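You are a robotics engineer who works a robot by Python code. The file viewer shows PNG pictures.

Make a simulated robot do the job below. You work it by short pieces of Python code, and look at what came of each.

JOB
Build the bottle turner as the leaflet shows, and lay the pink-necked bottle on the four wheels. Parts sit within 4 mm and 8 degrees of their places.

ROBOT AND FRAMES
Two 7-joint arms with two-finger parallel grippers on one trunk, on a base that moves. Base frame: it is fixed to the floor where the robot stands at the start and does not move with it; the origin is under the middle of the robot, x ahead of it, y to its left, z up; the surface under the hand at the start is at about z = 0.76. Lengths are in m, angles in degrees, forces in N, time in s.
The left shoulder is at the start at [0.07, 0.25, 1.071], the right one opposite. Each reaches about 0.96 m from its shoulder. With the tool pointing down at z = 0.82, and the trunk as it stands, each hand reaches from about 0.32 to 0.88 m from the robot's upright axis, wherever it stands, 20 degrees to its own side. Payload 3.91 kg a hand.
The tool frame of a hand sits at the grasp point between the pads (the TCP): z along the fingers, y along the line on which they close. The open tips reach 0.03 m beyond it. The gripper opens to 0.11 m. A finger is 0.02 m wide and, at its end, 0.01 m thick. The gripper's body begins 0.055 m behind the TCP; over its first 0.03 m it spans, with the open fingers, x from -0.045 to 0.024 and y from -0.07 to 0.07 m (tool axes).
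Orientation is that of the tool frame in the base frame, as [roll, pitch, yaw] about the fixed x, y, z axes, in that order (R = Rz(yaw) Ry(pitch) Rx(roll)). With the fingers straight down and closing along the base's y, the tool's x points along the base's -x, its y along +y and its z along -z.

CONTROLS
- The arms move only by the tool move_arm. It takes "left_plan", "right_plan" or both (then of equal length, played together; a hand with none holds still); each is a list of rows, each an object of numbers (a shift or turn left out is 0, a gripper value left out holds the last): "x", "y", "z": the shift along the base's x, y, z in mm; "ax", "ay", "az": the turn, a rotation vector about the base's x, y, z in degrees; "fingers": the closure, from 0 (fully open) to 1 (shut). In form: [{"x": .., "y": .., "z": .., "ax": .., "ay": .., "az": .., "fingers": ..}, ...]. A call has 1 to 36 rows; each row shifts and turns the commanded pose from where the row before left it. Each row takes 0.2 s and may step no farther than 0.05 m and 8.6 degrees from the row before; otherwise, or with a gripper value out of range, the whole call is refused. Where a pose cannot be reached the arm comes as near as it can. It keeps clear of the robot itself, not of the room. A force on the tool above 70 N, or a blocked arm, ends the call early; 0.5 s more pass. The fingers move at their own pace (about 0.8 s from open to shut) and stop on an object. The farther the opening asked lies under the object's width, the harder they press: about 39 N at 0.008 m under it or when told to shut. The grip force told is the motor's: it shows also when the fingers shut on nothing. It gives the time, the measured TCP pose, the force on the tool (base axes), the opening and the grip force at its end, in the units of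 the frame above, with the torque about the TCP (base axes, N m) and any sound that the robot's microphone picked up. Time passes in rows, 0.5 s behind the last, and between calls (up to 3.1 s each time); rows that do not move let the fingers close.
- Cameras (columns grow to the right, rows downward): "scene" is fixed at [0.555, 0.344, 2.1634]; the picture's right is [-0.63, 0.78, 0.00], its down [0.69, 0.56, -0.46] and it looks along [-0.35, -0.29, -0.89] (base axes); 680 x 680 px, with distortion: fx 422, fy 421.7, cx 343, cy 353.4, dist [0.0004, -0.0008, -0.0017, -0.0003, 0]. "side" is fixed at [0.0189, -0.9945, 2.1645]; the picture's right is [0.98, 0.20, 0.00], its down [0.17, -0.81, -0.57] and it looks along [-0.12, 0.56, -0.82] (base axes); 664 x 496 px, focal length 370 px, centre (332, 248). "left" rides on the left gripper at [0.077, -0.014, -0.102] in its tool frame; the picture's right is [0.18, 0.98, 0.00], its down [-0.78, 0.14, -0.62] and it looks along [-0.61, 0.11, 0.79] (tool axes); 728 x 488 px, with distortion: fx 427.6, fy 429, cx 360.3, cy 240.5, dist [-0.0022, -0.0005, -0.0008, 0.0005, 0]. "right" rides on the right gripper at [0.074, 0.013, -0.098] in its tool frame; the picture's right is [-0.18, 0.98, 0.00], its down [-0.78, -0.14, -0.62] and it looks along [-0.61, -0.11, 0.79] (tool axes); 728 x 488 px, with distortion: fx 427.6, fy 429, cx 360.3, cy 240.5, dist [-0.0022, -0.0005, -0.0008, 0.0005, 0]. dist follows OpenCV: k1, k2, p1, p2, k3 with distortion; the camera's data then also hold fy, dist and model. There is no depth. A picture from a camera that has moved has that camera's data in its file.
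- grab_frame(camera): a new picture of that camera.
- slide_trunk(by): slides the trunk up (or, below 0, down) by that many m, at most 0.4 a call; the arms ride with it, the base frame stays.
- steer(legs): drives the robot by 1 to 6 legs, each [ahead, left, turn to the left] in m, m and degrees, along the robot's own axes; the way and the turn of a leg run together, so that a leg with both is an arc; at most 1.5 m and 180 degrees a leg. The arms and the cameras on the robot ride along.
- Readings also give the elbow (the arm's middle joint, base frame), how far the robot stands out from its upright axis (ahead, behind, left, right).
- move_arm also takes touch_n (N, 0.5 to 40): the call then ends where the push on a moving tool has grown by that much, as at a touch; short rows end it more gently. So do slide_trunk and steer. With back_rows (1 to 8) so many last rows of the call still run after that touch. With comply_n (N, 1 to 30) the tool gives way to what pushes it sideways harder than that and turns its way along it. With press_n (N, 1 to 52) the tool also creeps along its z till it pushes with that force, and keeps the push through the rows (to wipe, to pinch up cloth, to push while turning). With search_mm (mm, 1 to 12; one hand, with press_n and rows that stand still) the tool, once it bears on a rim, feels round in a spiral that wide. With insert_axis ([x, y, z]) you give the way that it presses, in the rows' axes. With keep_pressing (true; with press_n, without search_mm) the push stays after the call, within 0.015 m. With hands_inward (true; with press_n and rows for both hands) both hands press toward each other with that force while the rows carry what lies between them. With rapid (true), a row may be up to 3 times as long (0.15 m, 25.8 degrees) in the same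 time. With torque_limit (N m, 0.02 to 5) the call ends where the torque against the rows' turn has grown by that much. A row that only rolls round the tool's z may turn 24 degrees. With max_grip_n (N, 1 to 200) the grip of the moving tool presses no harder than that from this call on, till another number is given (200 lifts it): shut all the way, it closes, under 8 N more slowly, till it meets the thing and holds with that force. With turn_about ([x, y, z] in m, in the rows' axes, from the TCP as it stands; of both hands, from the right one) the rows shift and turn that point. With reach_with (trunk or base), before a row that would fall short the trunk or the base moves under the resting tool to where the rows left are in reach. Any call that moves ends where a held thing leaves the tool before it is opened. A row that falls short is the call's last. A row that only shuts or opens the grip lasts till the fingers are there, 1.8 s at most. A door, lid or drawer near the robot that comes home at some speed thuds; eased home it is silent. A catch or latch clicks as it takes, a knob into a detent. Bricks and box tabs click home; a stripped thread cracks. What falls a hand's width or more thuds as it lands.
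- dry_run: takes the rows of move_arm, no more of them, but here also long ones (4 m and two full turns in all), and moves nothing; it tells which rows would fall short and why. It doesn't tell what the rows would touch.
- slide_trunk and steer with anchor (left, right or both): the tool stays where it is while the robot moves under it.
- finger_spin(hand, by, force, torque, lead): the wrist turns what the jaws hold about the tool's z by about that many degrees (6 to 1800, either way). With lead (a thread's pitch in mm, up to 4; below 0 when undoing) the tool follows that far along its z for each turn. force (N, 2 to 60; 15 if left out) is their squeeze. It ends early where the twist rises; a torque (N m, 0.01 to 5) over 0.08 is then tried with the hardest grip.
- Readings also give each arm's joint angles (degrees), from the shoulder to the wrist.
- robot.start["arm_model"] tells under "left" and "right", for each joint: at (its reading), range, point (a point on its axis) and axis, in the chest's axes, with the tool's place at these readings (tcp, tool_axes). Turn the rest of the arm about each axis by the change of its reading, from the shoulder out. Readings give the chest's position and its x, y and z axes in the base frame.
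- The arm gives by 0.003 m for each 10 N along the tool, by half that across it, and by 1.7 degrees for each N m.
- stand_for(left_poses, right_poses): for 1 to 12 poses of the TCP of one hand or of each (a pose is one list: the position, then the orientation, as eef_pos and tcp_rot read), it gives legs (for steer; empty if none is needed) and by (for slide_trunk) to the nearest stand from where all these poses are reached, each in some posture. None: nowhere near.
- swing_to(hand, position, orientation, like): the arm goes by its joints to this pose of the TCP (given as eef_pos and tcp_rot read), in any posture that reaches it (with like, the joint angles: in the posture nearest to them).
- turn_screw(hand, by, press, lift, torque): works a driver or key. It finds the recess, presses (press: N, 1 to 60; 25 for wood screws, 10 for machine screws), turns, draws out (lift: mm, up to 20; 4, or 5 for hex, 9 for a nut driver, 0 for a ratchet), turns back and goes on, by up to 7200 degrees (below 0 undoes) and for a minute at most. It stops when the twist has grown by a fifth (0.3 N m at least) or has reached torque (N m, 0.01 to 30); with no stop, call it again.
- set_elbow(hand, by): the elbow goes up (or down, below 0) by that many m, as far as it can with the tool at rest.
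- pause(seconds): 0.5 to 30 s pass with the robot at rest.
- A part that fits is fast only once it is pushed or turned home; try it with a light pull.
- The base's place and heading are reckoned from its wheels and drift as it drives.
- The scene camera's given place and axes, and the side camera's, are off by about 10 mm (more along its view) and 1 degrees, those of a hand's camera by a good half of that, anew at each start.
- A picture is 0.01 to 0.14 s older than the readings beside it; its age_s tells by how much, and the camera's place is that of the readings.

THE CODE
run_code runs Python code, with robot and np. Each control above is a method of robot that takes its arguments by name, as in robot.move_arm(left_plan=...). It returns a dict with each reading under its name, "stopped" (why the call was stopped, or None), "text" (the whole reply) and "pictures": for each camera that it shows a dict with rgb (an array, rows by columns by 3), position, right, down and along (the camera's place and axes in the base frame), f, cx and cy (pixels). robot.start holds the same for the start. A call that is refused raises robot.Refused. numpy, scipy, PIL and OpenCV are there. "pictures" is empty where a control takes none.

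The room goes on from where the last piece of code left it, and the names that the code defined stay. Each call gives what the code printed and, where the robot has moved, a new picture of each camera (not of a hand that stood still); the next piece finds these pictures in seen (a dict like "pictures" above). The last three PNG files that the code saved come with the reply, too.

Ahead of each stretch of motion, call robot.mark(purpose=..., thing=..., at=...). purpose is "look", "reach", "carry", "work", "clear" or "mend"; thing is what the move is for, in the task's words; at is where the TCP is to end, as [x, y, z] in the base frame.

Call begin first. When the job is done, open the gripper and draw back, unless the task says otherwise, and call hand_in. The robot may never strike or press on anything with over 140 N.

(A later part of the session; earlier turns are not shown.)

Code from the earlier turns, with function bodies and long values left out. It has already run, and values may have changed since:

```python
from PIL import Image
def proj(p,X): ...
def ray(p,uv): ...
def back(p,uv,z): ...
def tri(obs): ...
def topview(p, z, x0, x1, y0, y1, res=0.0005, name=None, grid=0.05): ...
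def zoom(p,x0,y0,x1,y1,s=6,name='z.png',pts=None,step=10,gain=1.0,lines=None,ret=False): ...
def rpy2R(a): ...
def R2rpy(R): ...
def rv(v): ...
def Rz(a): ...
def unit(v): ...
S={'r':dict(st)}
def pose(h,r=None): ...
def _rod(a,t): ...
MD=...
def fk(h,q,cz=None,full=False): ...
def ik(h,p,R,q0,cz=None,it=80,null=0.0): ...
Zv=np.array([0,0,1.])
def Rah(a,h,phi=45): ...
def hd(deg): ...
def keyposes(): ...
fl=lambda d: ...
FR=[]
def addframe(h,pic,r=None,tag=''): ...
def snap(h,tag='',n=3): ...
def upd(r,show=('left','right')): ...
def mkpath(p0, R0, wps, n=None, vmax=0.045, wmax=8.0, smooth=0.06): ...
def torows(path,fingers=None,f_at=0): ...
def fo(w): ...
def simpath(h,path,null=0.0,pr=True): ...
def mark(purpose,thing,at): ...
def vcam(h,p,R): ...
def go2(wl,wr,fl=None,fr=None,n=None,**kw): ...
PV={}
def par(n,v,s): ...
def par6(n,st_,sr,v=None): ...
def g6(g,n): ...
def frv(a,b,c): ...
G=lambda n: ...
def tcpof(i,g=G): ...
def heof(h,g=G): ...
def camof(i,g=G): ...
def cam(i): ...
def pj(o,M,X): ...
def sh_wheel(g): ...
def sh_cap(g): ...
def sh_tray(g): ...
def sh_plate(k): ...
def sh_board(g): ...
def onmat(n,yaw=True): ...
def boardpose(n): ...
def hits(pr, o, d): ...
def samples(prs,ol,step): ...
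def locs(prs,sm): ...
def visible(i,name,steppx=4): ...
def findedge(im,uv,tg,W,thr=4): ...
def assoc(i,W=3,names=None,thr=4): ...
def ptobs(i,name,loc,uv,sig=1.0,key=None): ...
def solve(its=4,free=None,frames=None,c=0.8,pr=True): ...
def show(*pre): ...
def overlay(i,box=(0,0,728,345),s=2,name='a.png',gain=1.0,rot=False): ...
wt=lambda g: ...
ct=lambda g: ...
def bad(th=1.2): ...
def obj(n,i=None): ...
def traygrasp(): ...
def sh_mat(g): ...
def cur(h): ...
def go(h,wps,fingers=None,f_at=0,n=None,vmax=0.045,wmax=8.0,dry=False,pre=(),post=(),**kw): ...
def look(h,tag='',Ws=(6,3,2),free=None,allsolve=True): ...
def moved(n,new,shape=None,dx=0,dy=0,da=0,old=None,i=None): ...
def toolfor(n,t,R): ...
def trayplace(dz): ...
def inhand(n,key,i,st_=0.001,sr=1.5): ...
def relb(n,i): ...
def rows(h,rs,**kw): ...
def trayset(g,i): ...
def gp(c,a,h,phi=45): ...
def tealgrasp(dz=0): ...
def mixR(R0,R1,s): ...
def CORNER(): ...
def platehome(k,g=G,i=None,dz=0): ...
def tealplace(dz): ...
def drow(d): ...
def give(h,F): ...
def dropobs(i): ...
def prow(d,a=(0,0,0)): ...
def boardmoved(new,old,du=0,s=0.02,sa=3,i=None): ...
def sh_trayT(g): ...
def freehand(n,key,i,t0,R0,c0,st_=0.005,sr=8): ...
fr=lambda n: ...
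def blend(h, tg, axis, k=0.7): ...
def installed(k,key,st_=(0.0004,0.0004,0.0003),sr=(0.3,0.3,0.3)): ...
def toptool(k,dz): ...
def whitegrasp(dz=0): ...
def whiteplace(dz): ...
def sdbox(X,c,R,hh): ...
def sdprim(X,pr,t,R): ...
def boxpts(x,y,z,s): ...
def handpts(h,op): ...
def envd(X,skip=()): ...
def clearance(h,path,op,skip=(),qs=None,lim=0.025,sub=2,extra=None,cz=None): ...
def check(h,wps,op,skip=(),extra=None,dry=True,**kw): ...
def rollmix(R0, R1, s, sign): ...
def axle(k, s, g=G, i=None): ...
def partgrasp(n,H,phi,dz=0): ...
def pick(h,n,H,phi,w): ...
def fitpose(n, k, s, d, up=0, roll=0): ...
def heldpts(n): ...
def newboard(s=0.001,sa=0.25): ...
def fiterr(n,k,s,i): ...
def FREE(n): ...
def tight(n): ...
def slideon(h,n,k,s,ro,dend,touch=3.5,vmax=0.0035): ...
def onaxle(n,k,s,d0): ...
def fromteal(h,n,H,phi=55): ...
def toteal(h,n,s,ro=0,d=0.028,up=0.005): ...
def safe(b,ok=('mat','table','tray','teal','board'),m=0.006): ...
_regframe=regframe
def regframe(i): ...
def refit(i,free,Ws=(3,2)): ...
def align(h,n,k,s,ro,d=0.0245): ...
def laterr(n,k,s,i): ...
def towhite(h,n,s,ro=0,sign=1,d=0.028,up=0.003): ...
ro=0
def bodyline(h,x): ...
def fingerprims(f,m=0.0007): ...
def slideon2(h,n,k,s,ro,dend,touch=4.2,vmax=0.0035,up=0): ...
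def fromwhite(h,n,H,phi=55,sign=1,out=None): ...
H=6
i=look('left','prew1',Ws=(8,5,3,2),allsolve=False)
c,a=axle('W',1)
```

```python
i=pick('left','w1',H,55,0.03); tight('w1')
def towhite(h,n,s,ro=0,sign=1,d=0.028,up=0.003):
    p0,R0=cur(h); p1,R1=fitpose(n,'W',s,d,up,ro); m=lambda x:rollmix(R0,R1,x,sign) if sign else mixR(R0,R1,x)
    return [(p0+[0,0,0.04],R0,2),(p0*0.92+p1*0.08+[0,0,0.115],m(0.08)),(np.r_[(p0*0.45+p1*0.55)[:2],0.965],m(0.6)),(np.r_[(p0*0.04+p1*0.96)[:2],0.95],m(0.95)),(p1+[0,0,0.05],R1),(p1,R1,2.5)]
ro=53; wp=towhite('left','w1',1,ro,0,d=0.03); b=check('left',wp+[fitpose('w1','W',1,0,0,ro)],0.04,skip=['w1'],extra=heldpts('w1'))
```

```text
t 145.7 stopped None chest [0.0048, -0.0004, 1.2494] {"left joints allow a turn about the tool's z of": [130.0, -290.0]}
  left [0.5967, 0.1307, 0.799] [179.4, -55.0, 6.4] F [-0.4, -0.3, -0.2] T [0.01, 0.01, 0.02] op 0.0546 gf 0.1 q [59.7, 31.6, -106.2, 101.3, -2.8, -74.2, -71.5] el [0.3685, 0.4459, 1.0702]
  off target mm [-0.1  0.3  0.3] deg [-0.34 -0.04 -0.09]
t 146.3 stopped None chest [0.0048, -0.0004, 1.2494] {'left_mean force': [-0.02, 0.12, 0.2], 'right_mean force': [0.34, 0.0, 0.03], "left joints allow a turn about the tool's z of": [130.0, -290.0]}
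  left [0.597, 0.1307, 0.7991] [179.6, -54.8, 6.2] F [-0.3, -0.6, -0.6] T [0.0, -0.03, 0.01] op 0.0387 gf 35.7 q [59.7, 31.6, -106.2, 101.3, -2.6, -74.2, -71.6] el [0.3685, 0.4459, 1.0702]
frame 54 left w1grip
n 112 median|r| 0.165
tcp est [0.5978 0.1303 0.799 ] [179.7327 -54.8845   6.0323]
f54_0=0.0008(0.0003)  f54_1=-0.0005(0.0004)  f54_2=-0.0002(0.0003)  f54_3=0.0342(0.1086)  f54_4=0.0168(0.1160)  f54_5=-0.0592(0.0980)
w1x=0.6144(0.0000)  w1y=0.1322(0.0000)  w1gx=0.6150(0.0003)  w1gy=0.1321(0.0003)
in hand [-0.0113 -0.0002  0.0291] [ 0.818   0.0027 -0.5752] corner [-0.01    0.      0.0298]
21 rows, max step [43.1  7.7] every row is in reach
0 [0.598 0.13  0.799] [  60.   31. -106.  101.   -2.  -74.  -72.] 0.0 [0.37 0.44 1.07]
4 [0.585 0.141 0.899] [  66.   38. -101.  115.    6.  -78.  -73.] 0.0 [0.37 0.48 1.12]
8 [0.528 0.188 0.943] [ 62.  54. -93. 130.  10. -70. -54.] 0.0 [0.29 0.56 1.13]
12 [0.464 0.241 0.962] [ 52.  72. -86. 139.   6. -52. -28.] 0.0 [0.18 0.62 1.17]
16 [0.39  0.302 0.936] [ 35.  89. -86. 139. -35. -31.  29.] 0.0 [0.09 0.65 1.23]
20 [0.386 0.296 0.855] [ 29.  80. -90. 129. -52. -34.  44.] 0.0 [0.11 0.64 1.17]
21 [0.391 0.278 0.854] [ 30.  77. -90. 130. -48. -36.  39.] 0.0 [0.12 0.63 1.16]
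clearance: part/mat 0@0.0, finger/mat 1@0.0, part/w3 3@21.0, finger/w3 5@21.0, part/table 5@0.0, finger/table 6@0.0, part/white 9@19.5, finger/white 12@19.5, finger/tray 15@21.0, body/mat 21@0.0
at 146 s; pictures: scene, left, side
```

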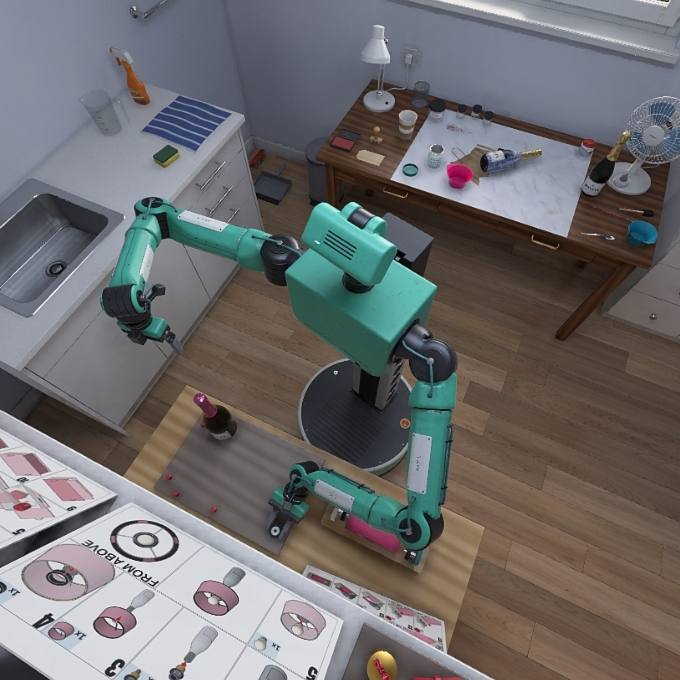

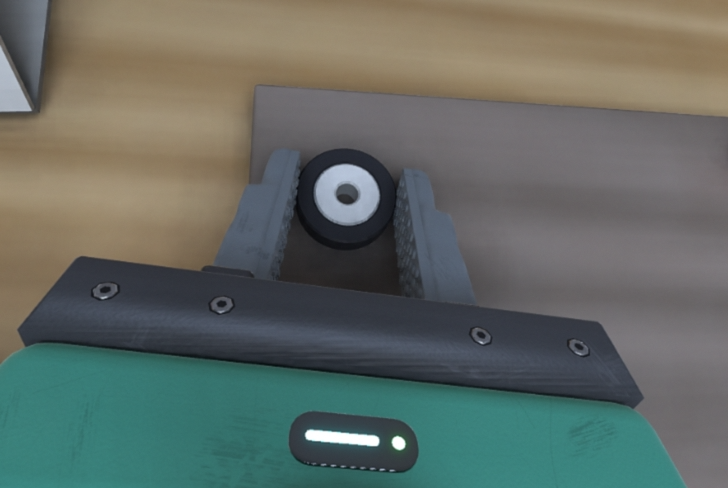

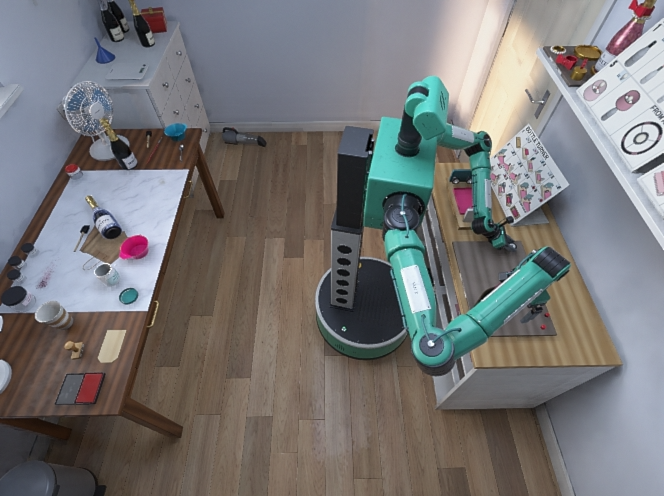

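```python
wp[2][0][2]=0.95; wp[3][0][2]=0.925
b=check('left',wp,0.04,skip=['w1'],extra=heldpts('w1'),dry=False); assert safe(b,('mat','table'),0.005)
mark('carry','wheel 4',fitpose('w1','W',1,0,0,ro)[0])
go('left',wp,post=[{}]); newboard(); PV[S['iW']+'4']=0
i=look('left','w1pre',Ws=(5,3,2),free=FREE('w1')+('onw3',)); overlay(i,(150,0,600,310),3,gain=1.3); fiterr('w1','W',1,i); show(S['iW'],S['B'],'onw3')
```

```text
20 rows, max step [42.9  7.6] 
0 [0.598 0.13  0.799] [  60.   31. -106.  101.   -2.  -74.  -72.] 0.0 [0.37 0.44 1.07]
4 [0.585 0.141 0.898] [  66.   38. -102.  115.    6.  -78.  -73.] 0.0 [0.37 0.48 1.11]
8 [0.528 0.188 0.935] [ 61.  53. -93. 129.   9. -70. -54.] 0.0 [0.29 0.56 1.13]
12 [0.465 0.24  0.946] [ 51.  71. -87. 138.   3. -51. -27.] 0.0 [0.19 0.62 1.16]
16 [0.389 0.302 0.918] [ 31.  87. -85. 137. -39. -31.  32.] 0.0 [0.09 0.65 1.22]
20 [0.384 0.307 0.857] [ 26.  82. -87. 129. -54. -32.  46.] 0.0 [0.11 0.64 1.18]
clearance: part/mat 0@0.0, finger/mat 1@0.0, part/table 5@0.0, finger/table 6@0.0, part/white 10@18.5, finger/white 13@18.5, finger/tray 17@20.0, part/w3 19@20.0, body/mat 21@0.0, finger/w3 25@20.0
t 150.7 stopped None chest [0.0021, 0.0006, 1.2511] {"left joints allow a turn about the tool's z of": [220.0, -130.0]}
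  left [0.3813, 0.307, 0.8577] [121.9, 20.6, 74.3] F [-0.1, -0.8, -0.2] T [0.01, 0.0, 0.01] op 0.0387 gf 35.4 q [24.7, 82.0, -85.7, 129.5, -54.1, -32.0, 45.7] el [0.1033, 0.6433, 1.183]
  off target mm [-2.6  0.3  1.2] deg [-0.02  0.38 -0.32]
frame 55 left w1pre
n 300 median|r| 0.24
n 9575 median|r| 0.189
n 9574 median|r| 0.189
tcp est [0.3815 0.3073 0.8575] [121.76    20.6416  74.3801]
f55_0=0.0001(0.0007)  f55_1=0.0005(0.0007)  f55_2=0.0003(0.0003)  f55_3=-0.0898(0.0903)  f55_4=-0.1292(0.0772)  f55_5=0.0861(0.1070)
before collar 31.63  side -1.54  up 3.64 mm; tilt side 0.22 up 0.05 deg
iW11_0=0.0001(0.0001)  iW11_1=0.0001(0.0002)  iW11_2=0.0001(0.0003)  iW11_3=-0.1510(0.1865)  iW11_4=-0.0732(0.2013)  iW11_5=-0.0321(0.0833)
B11_x=0.4055(0.0007)  B11_y=0.3682(0.0007)  B11_yaw=103.4119(0.1377)
onw3=0.0008(0.0003)
at 151 s; pictures: scene, left, side, a.png
```

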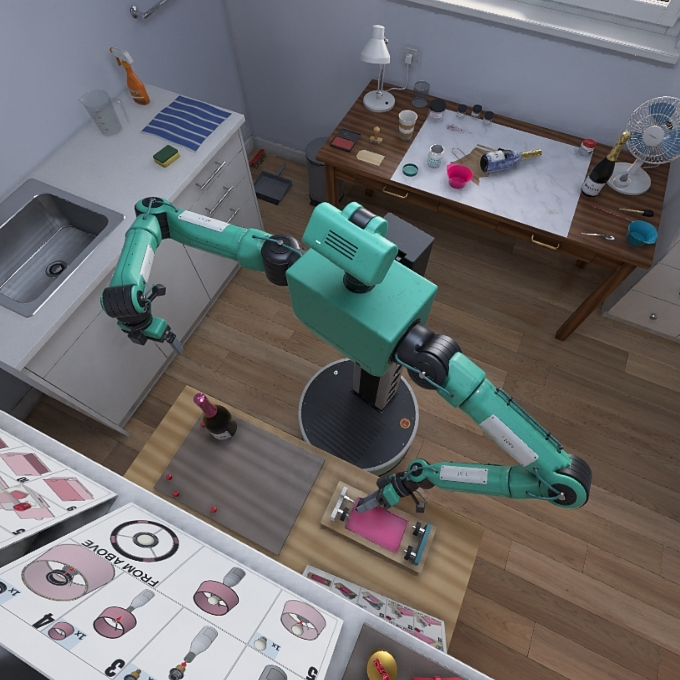

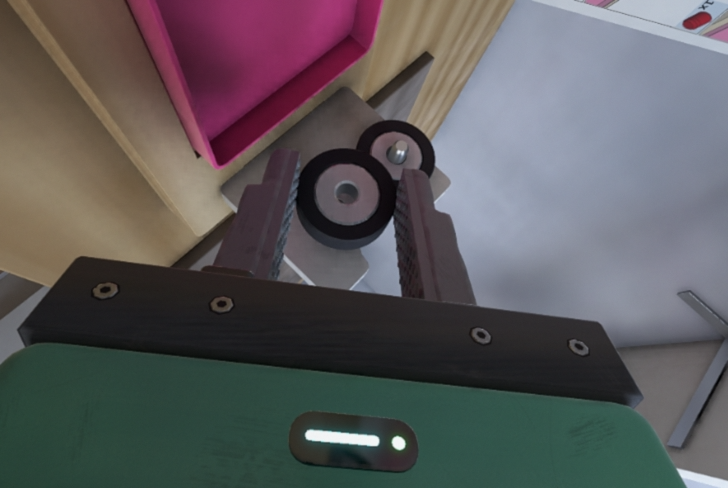

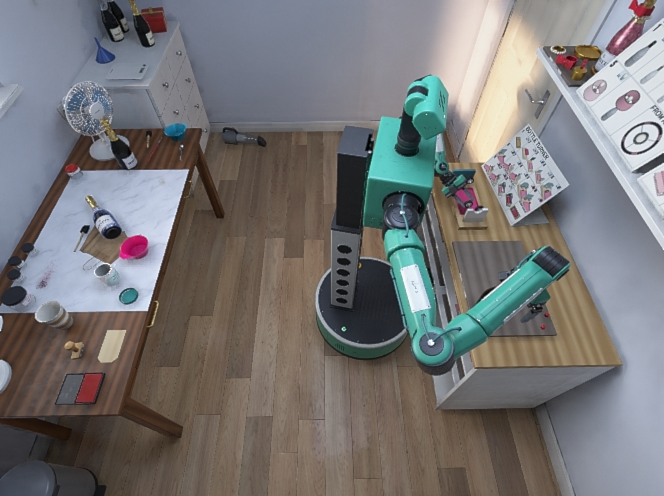

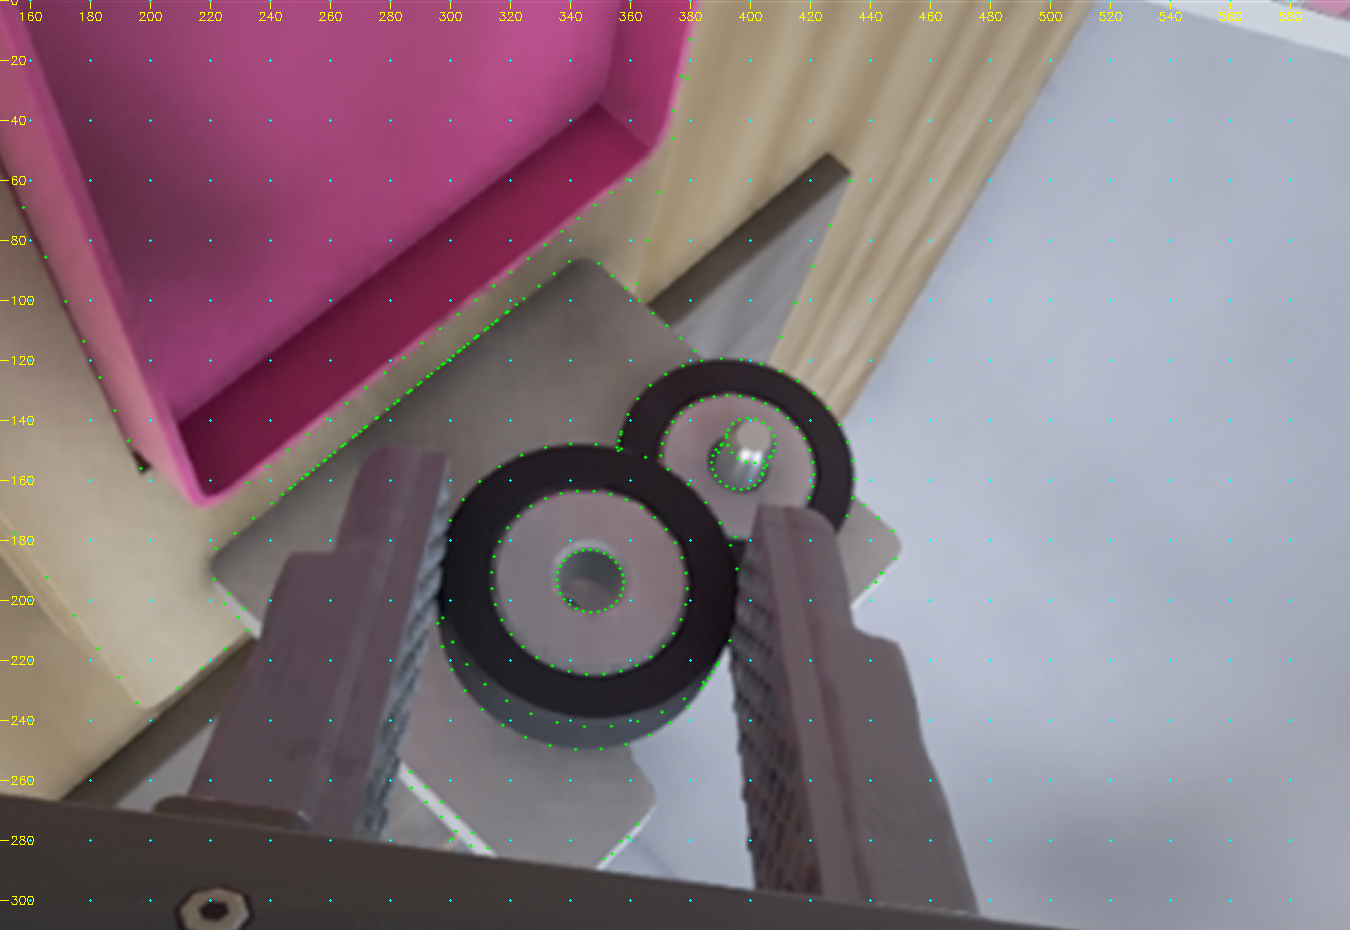

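```python
i=align('left','w1','W',1,ro); overlay(i,(150,0,600,310),3,gain=1.3)
assert laterr('w1','W',1,i)<0.0013
mark('work','wheel 4',fitpose('w1','W',1,0,0,ro)[0])
slideon('left','w1','W',1,ro,-0.002,touch=4.2); newboard(); PV[S['iW']+'4']=1.0
i=look('left','w1on',Ws=(4,3,2),free=FREE('w1')[1:],allsolve=False); overlay(i,(150,0,600,310),3,name='b.png',gain=1.3); fiterr('w1','W',1,i); show(S['iW']); dropobs(i)
```

```text
t 152.0 stopped None chest [0.0021, 0.0005, 1.2511] {"left joints allow a turn about the tool's z of": [220.0, -130.0]}
  left [0.3849, 0.3001, 0.8533] [121.7, 20.3, 74.2] F [-0.1, 0.0, 0.1] T [0.01, -0.03, 0.03] op 0.0387 gf 35.4 q [24.9, 80.5, -85.8, 129.1, -52.7, -32.9, 43.6] el [0.1081, 0.643, 1.1736]
  off target mm [ 0.2 -0.7 -0.5] deg [0.19 0.11 0.06]
frame 56 left w1pre2
n 302 median|r| 0.219
tcp est [0.3845 0.3009 0.8535] [121.5023  20.2265  74.2837]
f56_0=-0.0001(0.0001)  f56_1=0.0003(0.0002)  f56_2=0.0001(0.0001)  f56_3=-0.0021(0.0642)  f56_4=-0.1205(0.0584)  f56_5=0.0761(0.0650)
before collar 24.69  side -0.05  up -0.36 mm; tilt side 0.22 up -0.19 deg
t 154.4 stopped stopped in row 10 (left hand): the force on the tool changed by as much as was asked; the commanded pose now lies on the row's line, as far along as the tool got chest [0.002, 0.0004, 1.251] {"left joints allow a turn about the tool's z of": [220.0, -140.0], 'stopped in row 10 (left hand)': "the force on the tool changed by as much as was asked; the commanded pose now lies on the row's line, as far along as the tool got"}
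  left [0.3898, 0.2819, 0.8546] [121.7, 20.3, 74.2] F [-0.9, 0.4, 0.4] T [-0.01, 0.0, -0.04] op 0.0387 gf 36.0 q [25.7, 78.1, -85.7, 129.8, -47.9, -34.4, 38.4] el [0.1164, 0.6357, 1.1592]
  off target mm [-1.2  6.8  0.8] deg [0.19 0.11 0.06]
frame 57 left w1on
n 345 median|r| 0.281
tcp est [0.3898 0.2824 0.8539] [121.4859  20.1714  74.2452]
f57_0=0.0002(0.0006)  f57_1=0.0001(0.0007)  f57_2=-0.0001(0.0002)  f57_3=-0.0224(0.0821)  f57_4=-0.1416(0.0664)  f57_5=0.0321(0.1059)
before collar 4.72  side 0.29  up 0.33 mm; tilt side 0.49 up -0.98 deg
iW12_0=0.0000(0.0001)  iW12_1=-0.0002(0.0002)  iW12_2=0.0001(0.0003)  iW12_3=0.0886(0.1452)  iW12_4=0.6805(0.1238)  iW12_5=0.0017(0.0764)
at 155 s; pictures: scene, left, side, a.png, b.png
```

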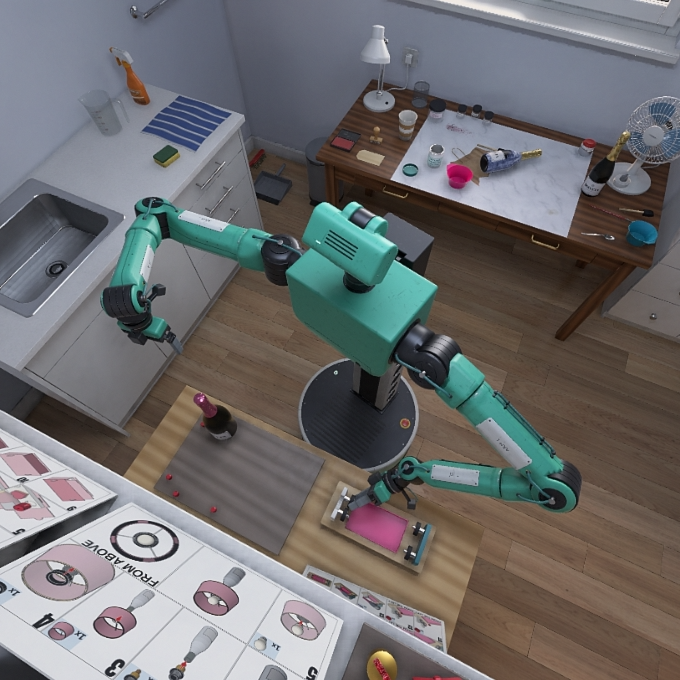

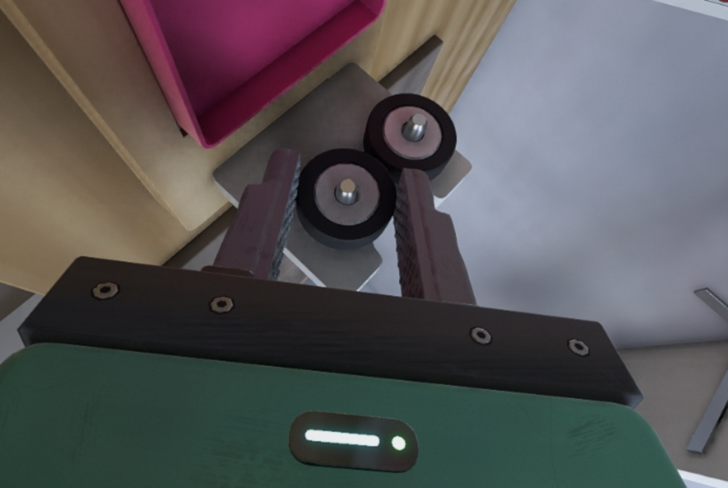

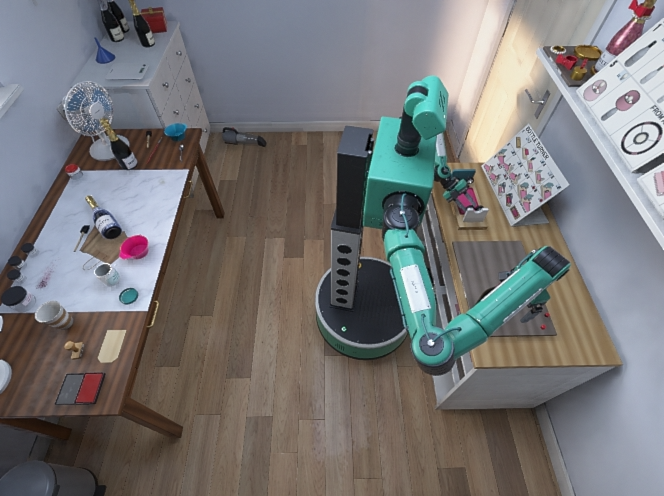

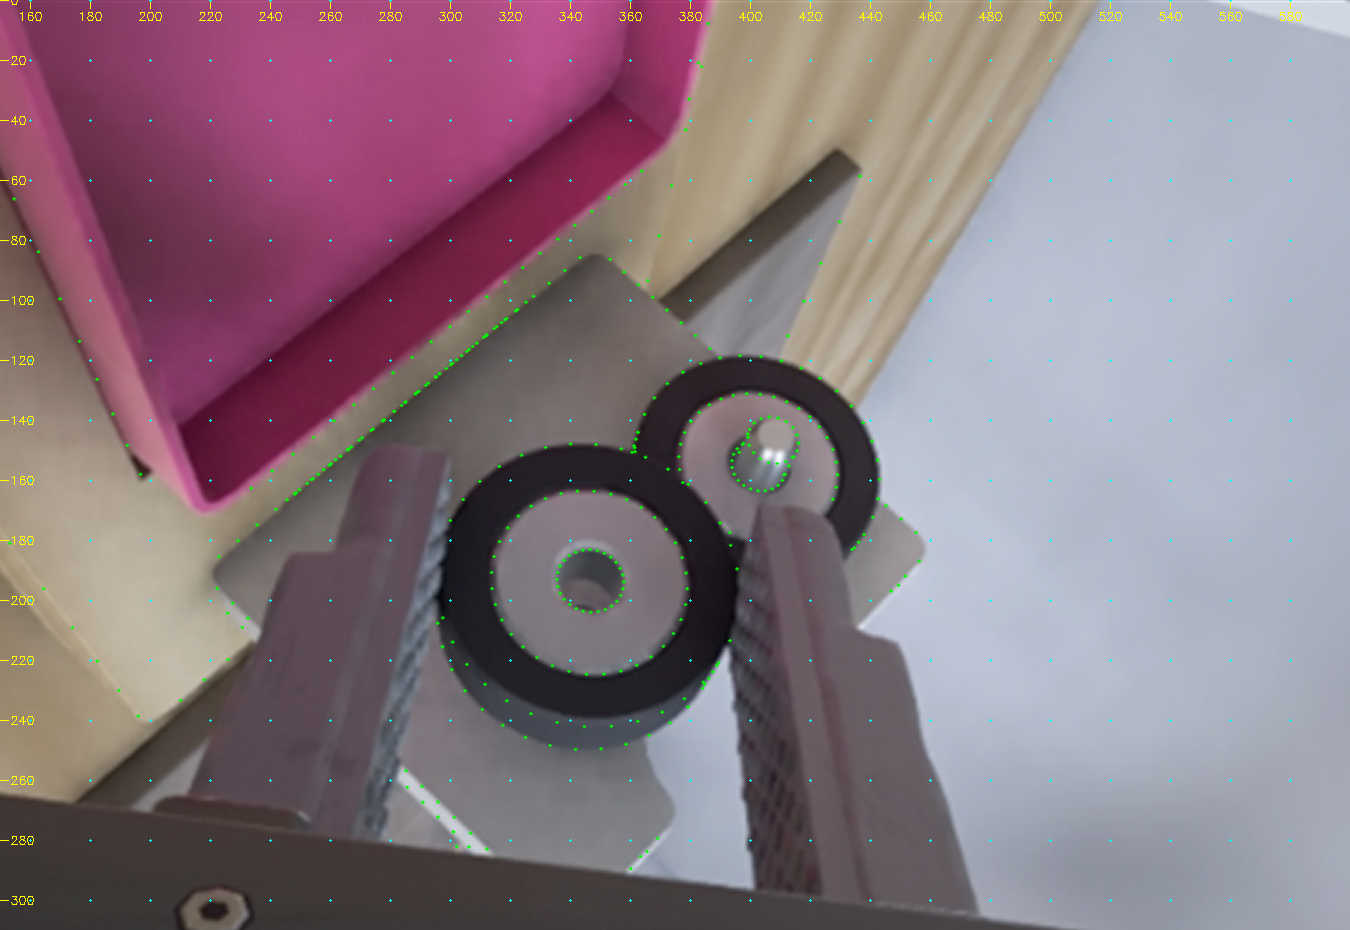

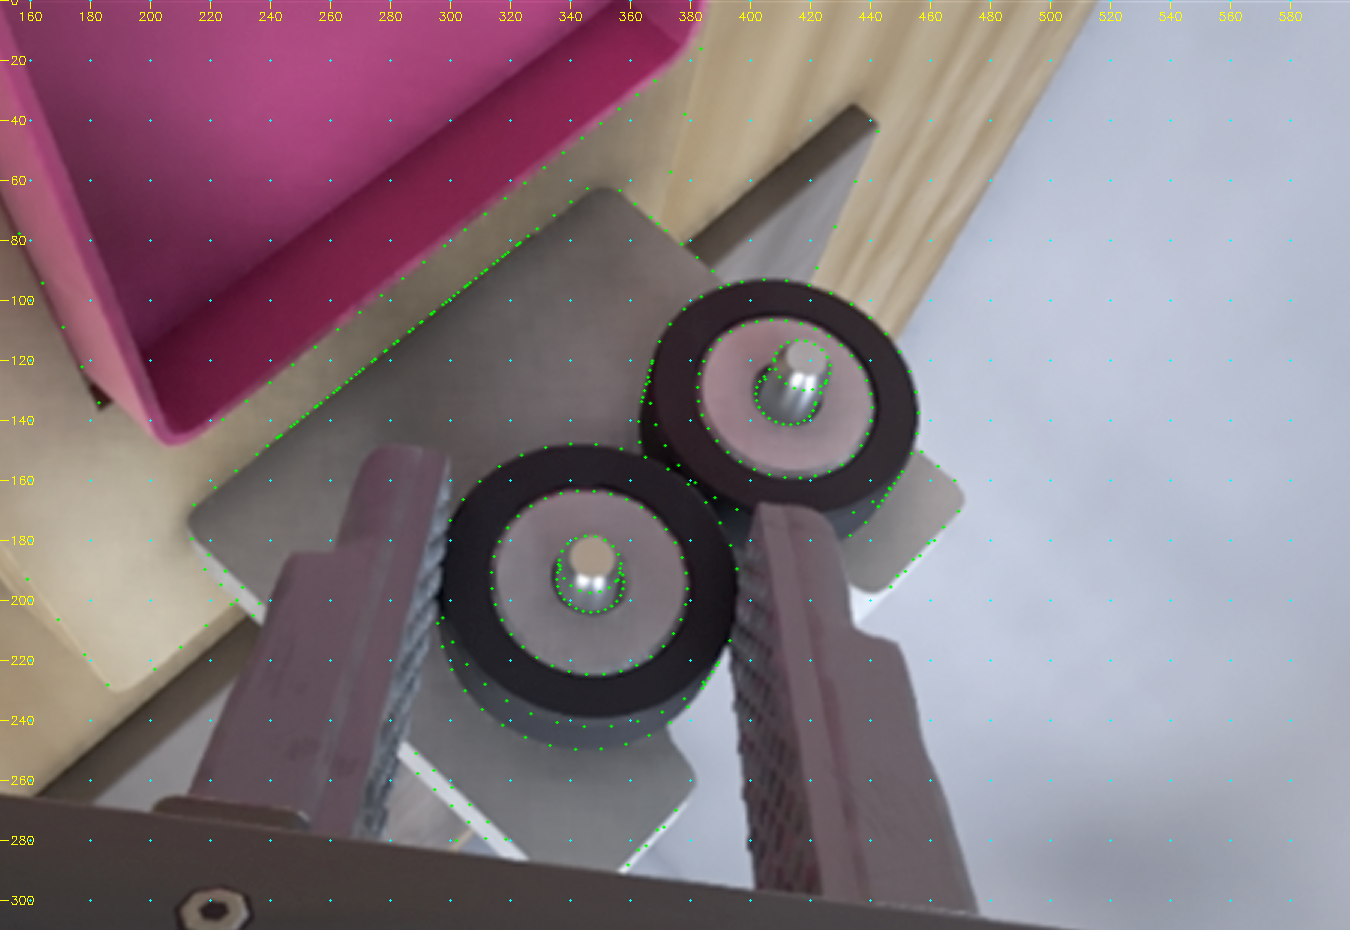

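```python
import inspect
c,a=axle('W',1)
mark('work','wheel',cur('left')[0]+0.006*a)
r=rows('left',[prow(2*a)]*3+[{},{}],touch_n=4.5)
newboard()
i=look('left','w1home',free=FREE('w1'),allsolve=False); fiterr('w1','W',1,i); show(S['B']); show(S['iW'])
overlay(i)
```

```text
t 156.1 stopped None chest [0.002, 0.0005, 1.2511] {'left_mean force': [-0.04, 0.69, 0.09], 'right_mean force': [0.08, -0.11, -0.43], "left joints allow a turn about the tool's z of": [220.0, -290.0]}
  left [0.3904, 0.2764, 0.8539] [121.6, 20.2, 74.3] F [0.0, 0.4, 0.9] T [0.0, 0.01, 0.04] op 0.0387 gf 35.1 q [25.9, 77.2, -85.8, 130.0, -46.5, -35.1, 36.8] el [0.116, 0.6356, 1.1557]
frame 58 left w1home
n 359 median|r| 0.278
tcp est [0.3903 0.2767 0.8542] [121.4824  20.1749  74.2467]
f58_0=0.0004(0.0006)  f58_1=-0.0001(0.0007)  f58_2=0.0006(0.0002)  f58_3=-0.0408(0.0833)  f58_4=-0.1522(0.0665)  f58_5=0.0268(0.1066)
before collar 0.79  side -0.14  up -0.08 mm; tilt side 0.23 up 0.98 deg
B13_x=0.4055(0.0006)  B13_y=0.3683(0.0007)  B13_yaw=103.2999(0.1413)
iW13_0=0.0002(0.0001)  iW13_1=-0.0000(0.0002)  iW13_2=0.0003(0.0003)  iW13_3=-0.1192(0.1543)  iW13_4=-1.2105(0.1215)  iW13_5=-0.0189(0.0750)
at 157 s; pictures: scene, left, side, a.png
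```

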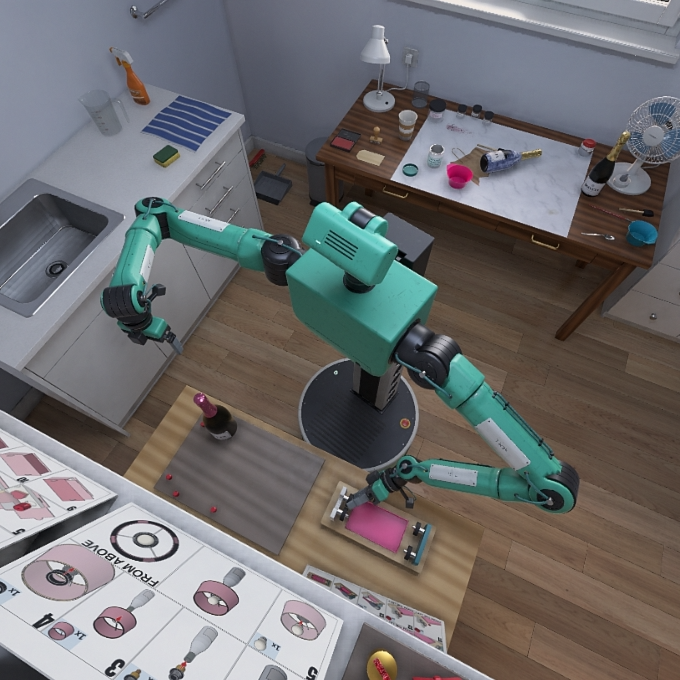

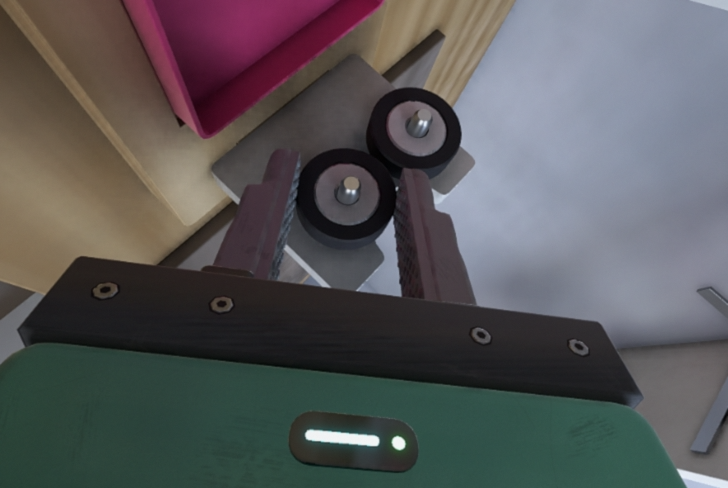

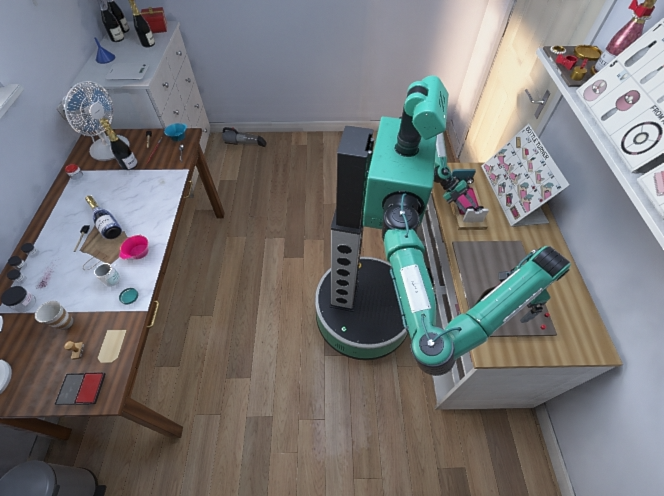

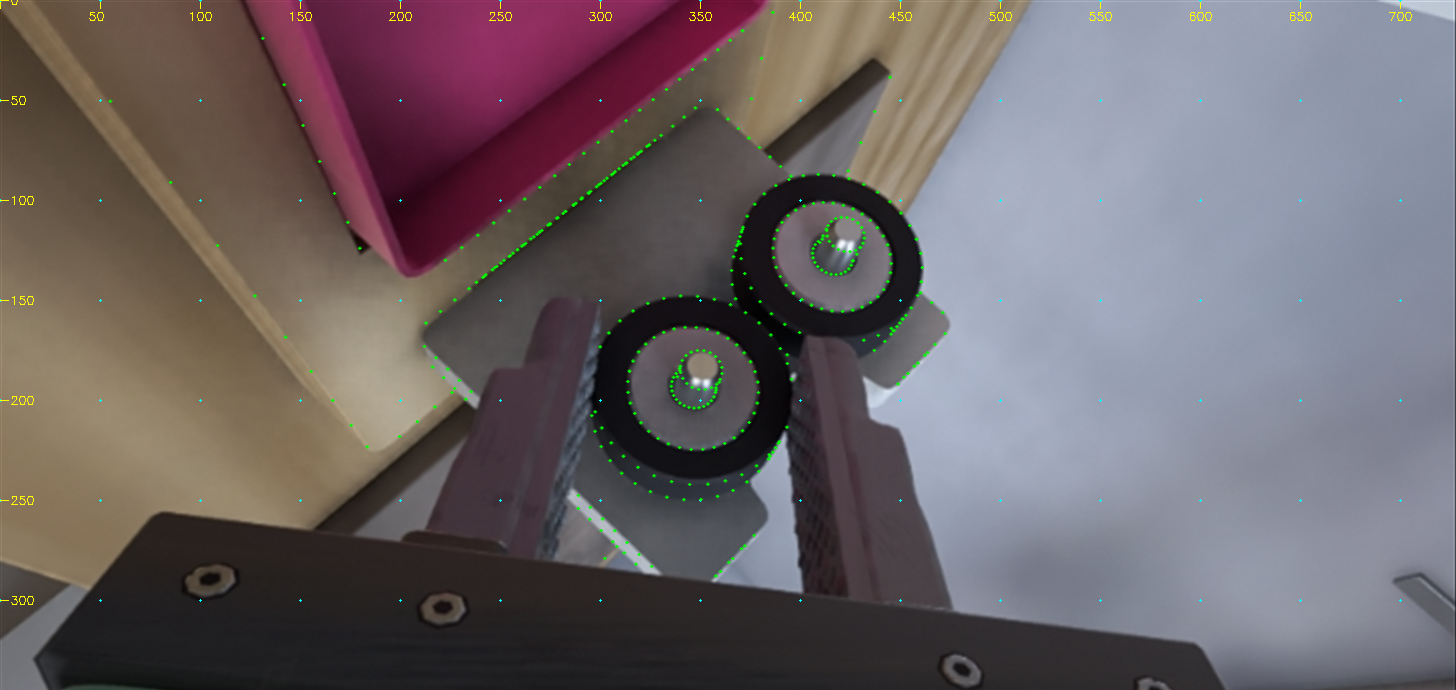

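```python
print(MD['left']['rng'].T); print(MD['right']['rng'].T)
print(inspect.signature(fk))
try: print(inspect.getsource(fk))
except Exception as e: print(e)
print(S['r']['text'])
for h in ('left','right'):
    q=np.array(S['r'][h+'_joint angles']); print(h,q); print(np.round(fk(h,q,None,True)[2],3))
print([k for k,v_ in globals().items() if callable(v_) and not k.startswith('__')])
print([(i,f['h'],f.get('tag')) for i,f in enumerate(FR)])
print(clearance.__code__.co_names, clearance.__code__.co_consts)
```

```text
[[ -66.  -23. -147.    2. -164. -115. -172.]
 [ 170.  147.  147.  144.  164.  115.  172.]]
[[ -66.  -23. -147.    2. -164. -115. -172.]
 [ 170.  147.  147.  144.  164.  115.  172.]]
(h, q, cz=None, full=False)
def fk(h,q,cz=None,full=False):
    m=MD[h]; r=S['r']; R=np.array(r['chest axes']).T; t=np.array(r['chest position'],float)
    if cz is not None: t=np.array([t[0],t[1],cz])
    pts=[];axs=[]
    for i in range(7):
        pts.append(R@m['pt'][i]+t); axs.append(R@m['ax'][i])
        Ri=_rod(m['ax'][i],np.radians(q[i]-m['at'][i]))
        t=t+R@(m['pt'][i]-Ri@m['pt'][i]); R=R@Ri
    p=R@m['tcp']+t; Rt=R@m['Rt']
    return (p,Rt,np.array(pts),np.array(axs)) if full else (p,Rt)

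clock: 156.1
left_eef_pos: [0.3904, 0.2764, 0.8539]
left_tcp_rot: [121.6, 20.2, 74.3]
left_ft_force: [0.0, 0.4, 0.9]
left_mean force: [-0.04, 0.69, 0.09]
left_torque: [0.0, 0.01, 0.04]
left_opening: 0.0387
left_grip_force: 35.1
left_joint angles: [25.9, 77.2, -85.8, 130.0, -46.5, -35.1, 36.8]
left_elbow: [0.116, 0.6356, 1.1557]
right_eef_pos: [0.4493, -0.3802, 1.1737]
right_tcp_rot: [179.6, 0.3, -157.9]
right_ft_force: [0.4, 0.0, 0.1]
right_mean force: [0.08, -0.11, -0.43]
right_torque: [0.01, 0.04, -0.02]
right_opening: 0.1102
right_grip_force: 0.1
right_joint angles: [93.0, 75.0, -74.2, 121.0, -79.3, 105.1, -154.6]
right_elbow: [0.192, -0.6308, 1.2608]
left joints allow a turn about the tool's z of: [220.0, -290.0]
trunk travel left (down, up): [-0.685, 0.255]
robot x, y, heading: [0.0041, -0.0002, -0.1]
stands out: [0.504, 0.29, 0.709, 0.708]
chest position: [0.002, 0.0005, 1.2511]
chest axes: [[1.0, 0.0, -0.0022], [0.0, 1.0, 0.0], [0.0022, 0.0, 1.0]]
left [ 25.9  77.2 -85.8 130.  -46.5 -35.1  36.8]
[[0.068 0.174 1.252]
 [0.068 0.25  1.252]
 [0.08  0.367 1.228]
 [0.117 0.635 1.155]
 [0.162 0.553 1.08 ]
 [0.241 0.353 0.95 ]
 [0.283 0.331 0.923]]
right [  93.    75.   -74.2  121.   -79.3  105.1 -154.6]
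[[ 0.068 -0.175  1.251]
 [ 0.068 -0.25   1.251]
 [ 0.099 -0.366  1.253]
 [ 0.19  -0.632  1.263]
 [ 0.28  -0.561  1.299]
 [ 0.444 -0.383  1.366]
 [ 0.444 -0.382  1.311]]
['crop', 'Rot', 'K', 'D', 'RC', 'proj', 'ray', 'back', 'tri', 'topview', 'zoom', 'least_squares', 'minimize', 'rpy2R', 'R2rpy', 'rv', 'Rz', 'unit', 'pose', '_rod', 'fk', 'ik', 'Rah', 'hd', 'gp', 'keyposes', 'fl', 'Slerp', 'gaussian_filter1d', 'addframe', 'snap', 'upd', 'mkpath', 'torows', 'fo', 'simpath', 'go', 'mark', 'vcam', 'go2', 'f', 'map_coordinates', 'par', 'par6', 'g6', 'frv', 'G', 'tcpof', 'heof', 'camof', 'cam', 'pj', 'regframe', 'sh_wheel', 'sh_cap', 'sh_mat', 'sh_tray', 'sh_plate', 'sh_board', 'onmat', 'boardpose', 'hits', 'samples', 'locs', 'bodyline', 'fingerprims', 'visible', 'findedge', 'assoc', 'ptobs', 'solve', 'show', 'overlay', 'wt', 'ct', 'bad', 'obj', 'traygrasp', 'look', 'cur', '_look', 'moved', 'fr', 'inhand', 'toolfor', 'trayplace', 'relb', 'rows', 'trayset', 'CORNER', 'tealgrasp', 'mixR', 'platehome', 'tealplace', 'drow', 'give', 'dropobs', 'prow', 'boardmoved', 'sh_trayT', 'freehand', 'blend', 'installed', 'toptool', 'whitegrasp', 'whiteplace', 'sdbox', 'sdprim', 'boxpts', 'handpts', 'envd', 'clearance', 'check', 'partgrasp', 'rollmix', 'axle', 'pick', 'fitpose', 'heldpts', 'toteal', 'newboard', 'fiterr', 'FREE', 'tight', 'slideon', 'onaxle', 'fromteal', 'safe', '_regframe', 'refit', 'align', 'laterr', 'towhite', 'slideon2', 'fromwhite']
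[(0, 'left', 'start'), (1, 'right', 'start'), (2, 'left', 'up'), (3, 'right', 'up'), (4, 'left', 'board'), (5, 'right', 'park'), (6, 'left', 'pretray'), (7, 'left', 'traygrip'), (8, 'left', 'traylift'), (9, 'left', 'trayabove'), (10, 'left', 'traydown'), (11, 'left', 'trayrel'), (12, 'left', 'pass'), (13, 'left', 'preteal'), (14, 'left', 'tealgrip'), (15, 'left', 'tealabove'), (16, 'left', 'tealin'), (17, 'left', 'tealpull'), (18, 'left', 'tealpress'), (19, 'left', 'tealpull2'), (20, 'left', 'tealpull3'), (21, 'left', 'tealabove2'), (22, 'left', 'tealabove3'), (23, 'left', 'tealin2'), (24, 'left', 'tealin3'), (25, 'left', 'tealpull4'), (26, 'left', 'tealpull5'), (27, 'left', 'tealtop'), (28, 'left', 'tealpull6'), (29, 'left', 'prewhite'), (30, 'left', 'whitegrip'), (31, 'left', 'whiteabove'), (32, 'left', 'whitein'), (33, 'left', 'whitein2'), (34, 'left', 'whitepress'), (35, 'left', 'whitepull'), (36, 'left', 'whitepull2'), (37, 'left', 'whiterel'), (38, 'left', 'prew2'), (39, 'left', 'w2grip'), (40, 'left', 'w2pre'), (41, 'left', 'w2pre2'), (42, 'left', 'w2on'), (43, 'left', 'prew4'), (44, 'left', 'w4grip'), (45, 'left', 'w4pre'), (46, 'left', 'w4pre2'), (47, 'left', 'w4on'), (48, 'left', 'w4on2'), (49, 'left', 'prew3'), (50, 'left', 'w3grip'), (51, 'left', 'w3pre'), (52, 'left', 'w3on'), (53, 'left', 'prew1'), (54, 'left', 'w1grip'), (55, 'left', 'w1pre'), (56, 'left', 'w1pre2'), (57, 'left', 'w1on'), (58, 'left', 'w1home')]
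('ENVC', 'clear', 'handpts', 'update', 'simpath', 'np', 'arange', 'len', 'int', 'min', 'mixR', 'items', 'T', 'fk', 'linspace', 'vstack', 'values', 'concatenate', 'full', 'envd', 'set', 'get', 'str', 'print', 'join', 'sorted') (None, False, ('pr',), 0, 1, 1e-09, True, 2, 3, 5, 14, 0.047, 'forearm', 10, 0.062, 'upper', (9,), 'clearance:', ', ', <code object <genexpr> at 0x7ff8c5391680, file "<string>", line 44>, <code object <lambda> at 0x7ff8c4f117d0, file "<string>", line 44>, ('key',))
at 157 s; pictures: none, as the robot has not moved
```

```python
print(FR[2].keys())
def rgb(i): 
    f=FR[i]; return f['rgb'] if 'rgb' in f else f['pic']['rgb']
ims=[rgb(i) for i in (2,4,5,49)]
Image.fromarray(np.vstack([np.hstack(ims[:2]),np.hstack(ims[2:])])).save('a.png')
ims=[rgb(i) for i in (1,3,14,43)]
Image.fromarray(np.vstack([np.hstack(ims[:2]),np.hstack(ims[2:])])).save('b.png')
import os; print(sorted(os.listdir('.')))
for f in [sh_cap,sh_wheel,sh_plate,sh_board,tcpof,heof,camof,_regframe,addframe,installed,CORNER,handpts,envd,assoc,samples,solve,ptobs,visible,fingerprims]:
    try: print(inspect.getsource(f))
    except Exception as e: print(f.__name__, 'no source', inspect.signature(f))
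print(obj('teal')[0], {k:round(v_,4) for k,v_ in PV.items() if not (k[0] in 'fBi' and any(ch.isdigit() for ch in k)) and not k.startswith('h')})
```

```text
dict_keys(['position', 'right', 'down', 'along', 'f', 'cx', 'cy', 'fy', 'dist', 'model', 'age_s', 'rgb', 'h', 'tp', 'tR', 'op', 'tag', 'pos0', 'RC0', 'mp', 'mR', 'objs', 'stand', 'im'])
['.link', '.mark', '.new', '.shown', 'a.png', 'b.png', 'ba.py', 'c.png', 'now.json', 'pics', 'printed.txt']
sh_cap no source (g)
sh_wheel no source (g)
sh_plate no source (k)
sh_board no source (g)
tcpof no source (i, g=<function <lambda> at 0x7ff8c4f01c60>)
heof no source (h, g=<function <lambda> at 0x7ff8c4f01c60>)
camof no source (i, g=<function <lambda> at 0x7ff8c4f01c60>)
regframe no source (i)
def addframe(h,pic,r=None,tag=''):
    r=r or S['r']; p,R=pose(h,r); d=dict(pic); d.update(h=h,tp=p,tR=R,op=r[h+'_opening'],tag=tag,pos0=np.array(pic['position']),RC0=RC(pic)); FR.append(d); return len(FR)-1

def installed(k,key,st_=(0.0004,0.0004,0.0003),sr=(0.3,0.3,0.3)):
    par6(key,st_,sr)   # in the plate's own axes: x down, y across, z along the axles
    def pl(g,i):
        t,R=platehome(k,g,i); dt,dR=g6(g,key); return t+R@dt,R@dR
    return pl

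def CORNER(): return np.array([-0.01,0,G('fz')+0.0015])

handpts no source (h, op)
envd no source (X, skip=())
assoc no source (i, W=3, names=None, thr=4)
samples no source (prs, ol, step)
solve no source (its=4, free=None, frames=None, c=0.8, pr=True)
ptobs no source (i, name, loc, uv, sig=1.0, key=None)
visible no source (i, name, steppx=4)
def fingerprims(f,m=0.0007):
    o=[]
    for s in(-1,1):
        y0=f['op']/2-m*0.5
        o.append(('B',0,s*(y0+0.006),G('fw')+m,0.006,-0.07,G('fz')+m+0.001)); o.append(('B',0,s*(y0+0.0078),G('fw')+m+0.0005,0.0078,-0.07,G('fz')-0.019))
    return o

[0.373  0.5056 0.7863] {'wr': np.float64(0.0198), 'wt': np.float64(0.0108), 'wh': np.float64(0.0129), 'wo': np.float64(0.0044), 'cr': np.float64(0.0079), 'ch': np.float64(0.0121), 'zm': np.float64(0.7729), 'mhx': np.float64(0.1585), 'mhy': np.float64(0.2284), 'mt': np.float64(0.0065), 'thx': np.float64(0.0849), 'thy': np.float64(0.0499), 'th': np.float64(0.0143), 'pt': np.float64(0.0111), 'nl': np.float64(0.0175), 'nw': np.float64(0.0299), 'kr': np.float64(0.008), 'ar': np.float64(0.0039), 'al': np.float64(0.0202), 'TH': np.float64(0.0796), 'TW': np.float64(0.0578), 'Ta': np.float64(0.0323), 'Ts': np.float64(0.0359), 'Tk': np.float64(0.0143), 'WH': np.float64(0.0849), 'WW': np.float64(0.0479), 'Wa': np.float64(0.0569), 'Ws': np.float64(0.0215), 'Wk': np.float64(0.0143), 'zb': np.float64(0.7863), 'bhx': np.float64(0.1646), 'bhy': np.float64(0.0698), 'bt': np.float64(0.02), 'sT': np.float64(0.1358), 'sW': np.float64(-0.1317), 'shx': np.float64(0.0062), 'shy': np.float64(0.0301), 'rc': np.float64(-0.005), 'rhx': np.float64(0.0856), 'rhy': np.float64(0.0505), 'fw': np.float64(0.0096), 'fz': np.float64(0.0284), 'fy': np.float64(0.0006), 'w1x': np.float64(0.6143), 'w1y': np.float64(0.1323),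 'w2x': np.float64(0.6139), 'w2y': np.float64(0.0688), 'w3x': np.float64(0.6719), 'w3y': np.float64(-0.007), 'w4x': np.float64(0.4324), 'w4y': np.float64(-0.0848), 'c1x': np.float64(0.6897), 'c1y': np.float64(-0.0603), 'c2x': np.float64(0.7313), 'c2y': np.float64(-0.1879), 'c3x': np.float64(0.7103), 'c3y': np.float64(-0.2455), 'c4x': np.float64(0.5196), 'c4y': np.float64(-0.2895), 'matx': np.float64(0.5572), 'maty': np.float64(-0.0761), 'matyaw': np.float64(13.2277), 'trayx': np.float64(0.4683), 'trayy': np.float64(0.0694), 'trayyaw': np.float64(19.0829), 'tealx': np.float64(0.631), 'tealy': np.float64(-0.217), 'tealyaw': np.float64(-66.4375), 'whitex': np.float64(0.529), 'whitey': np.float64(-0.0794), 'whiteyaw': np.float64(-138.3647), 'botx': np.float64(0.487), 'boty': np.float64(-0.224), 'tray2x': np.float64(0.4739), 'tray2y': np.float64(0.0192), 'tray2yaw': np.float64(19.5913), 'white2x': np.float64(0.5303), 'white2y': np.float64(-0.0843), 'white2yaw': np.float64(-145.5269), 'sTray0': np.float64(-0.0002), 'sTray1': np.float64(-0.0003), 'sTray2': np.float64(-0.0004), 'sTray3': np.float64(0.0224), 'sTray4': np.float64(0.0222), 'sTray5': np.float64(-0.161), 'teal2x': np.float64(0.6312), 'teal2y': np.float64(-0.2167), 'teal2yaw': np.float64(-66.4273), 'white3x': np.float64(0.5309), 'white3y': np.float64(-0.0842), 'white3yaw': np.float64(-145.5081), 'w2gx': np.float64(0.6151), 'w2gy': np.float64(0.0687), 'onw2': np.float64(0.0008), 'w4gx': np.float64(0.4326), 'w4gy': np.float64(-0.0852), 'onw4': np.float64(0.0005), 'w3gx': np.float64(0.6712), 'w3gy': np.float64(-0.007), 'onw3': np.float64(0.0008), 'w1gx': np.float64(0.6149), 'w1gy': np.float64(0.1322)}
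at 157 s; pictures: a.png, b.png
```

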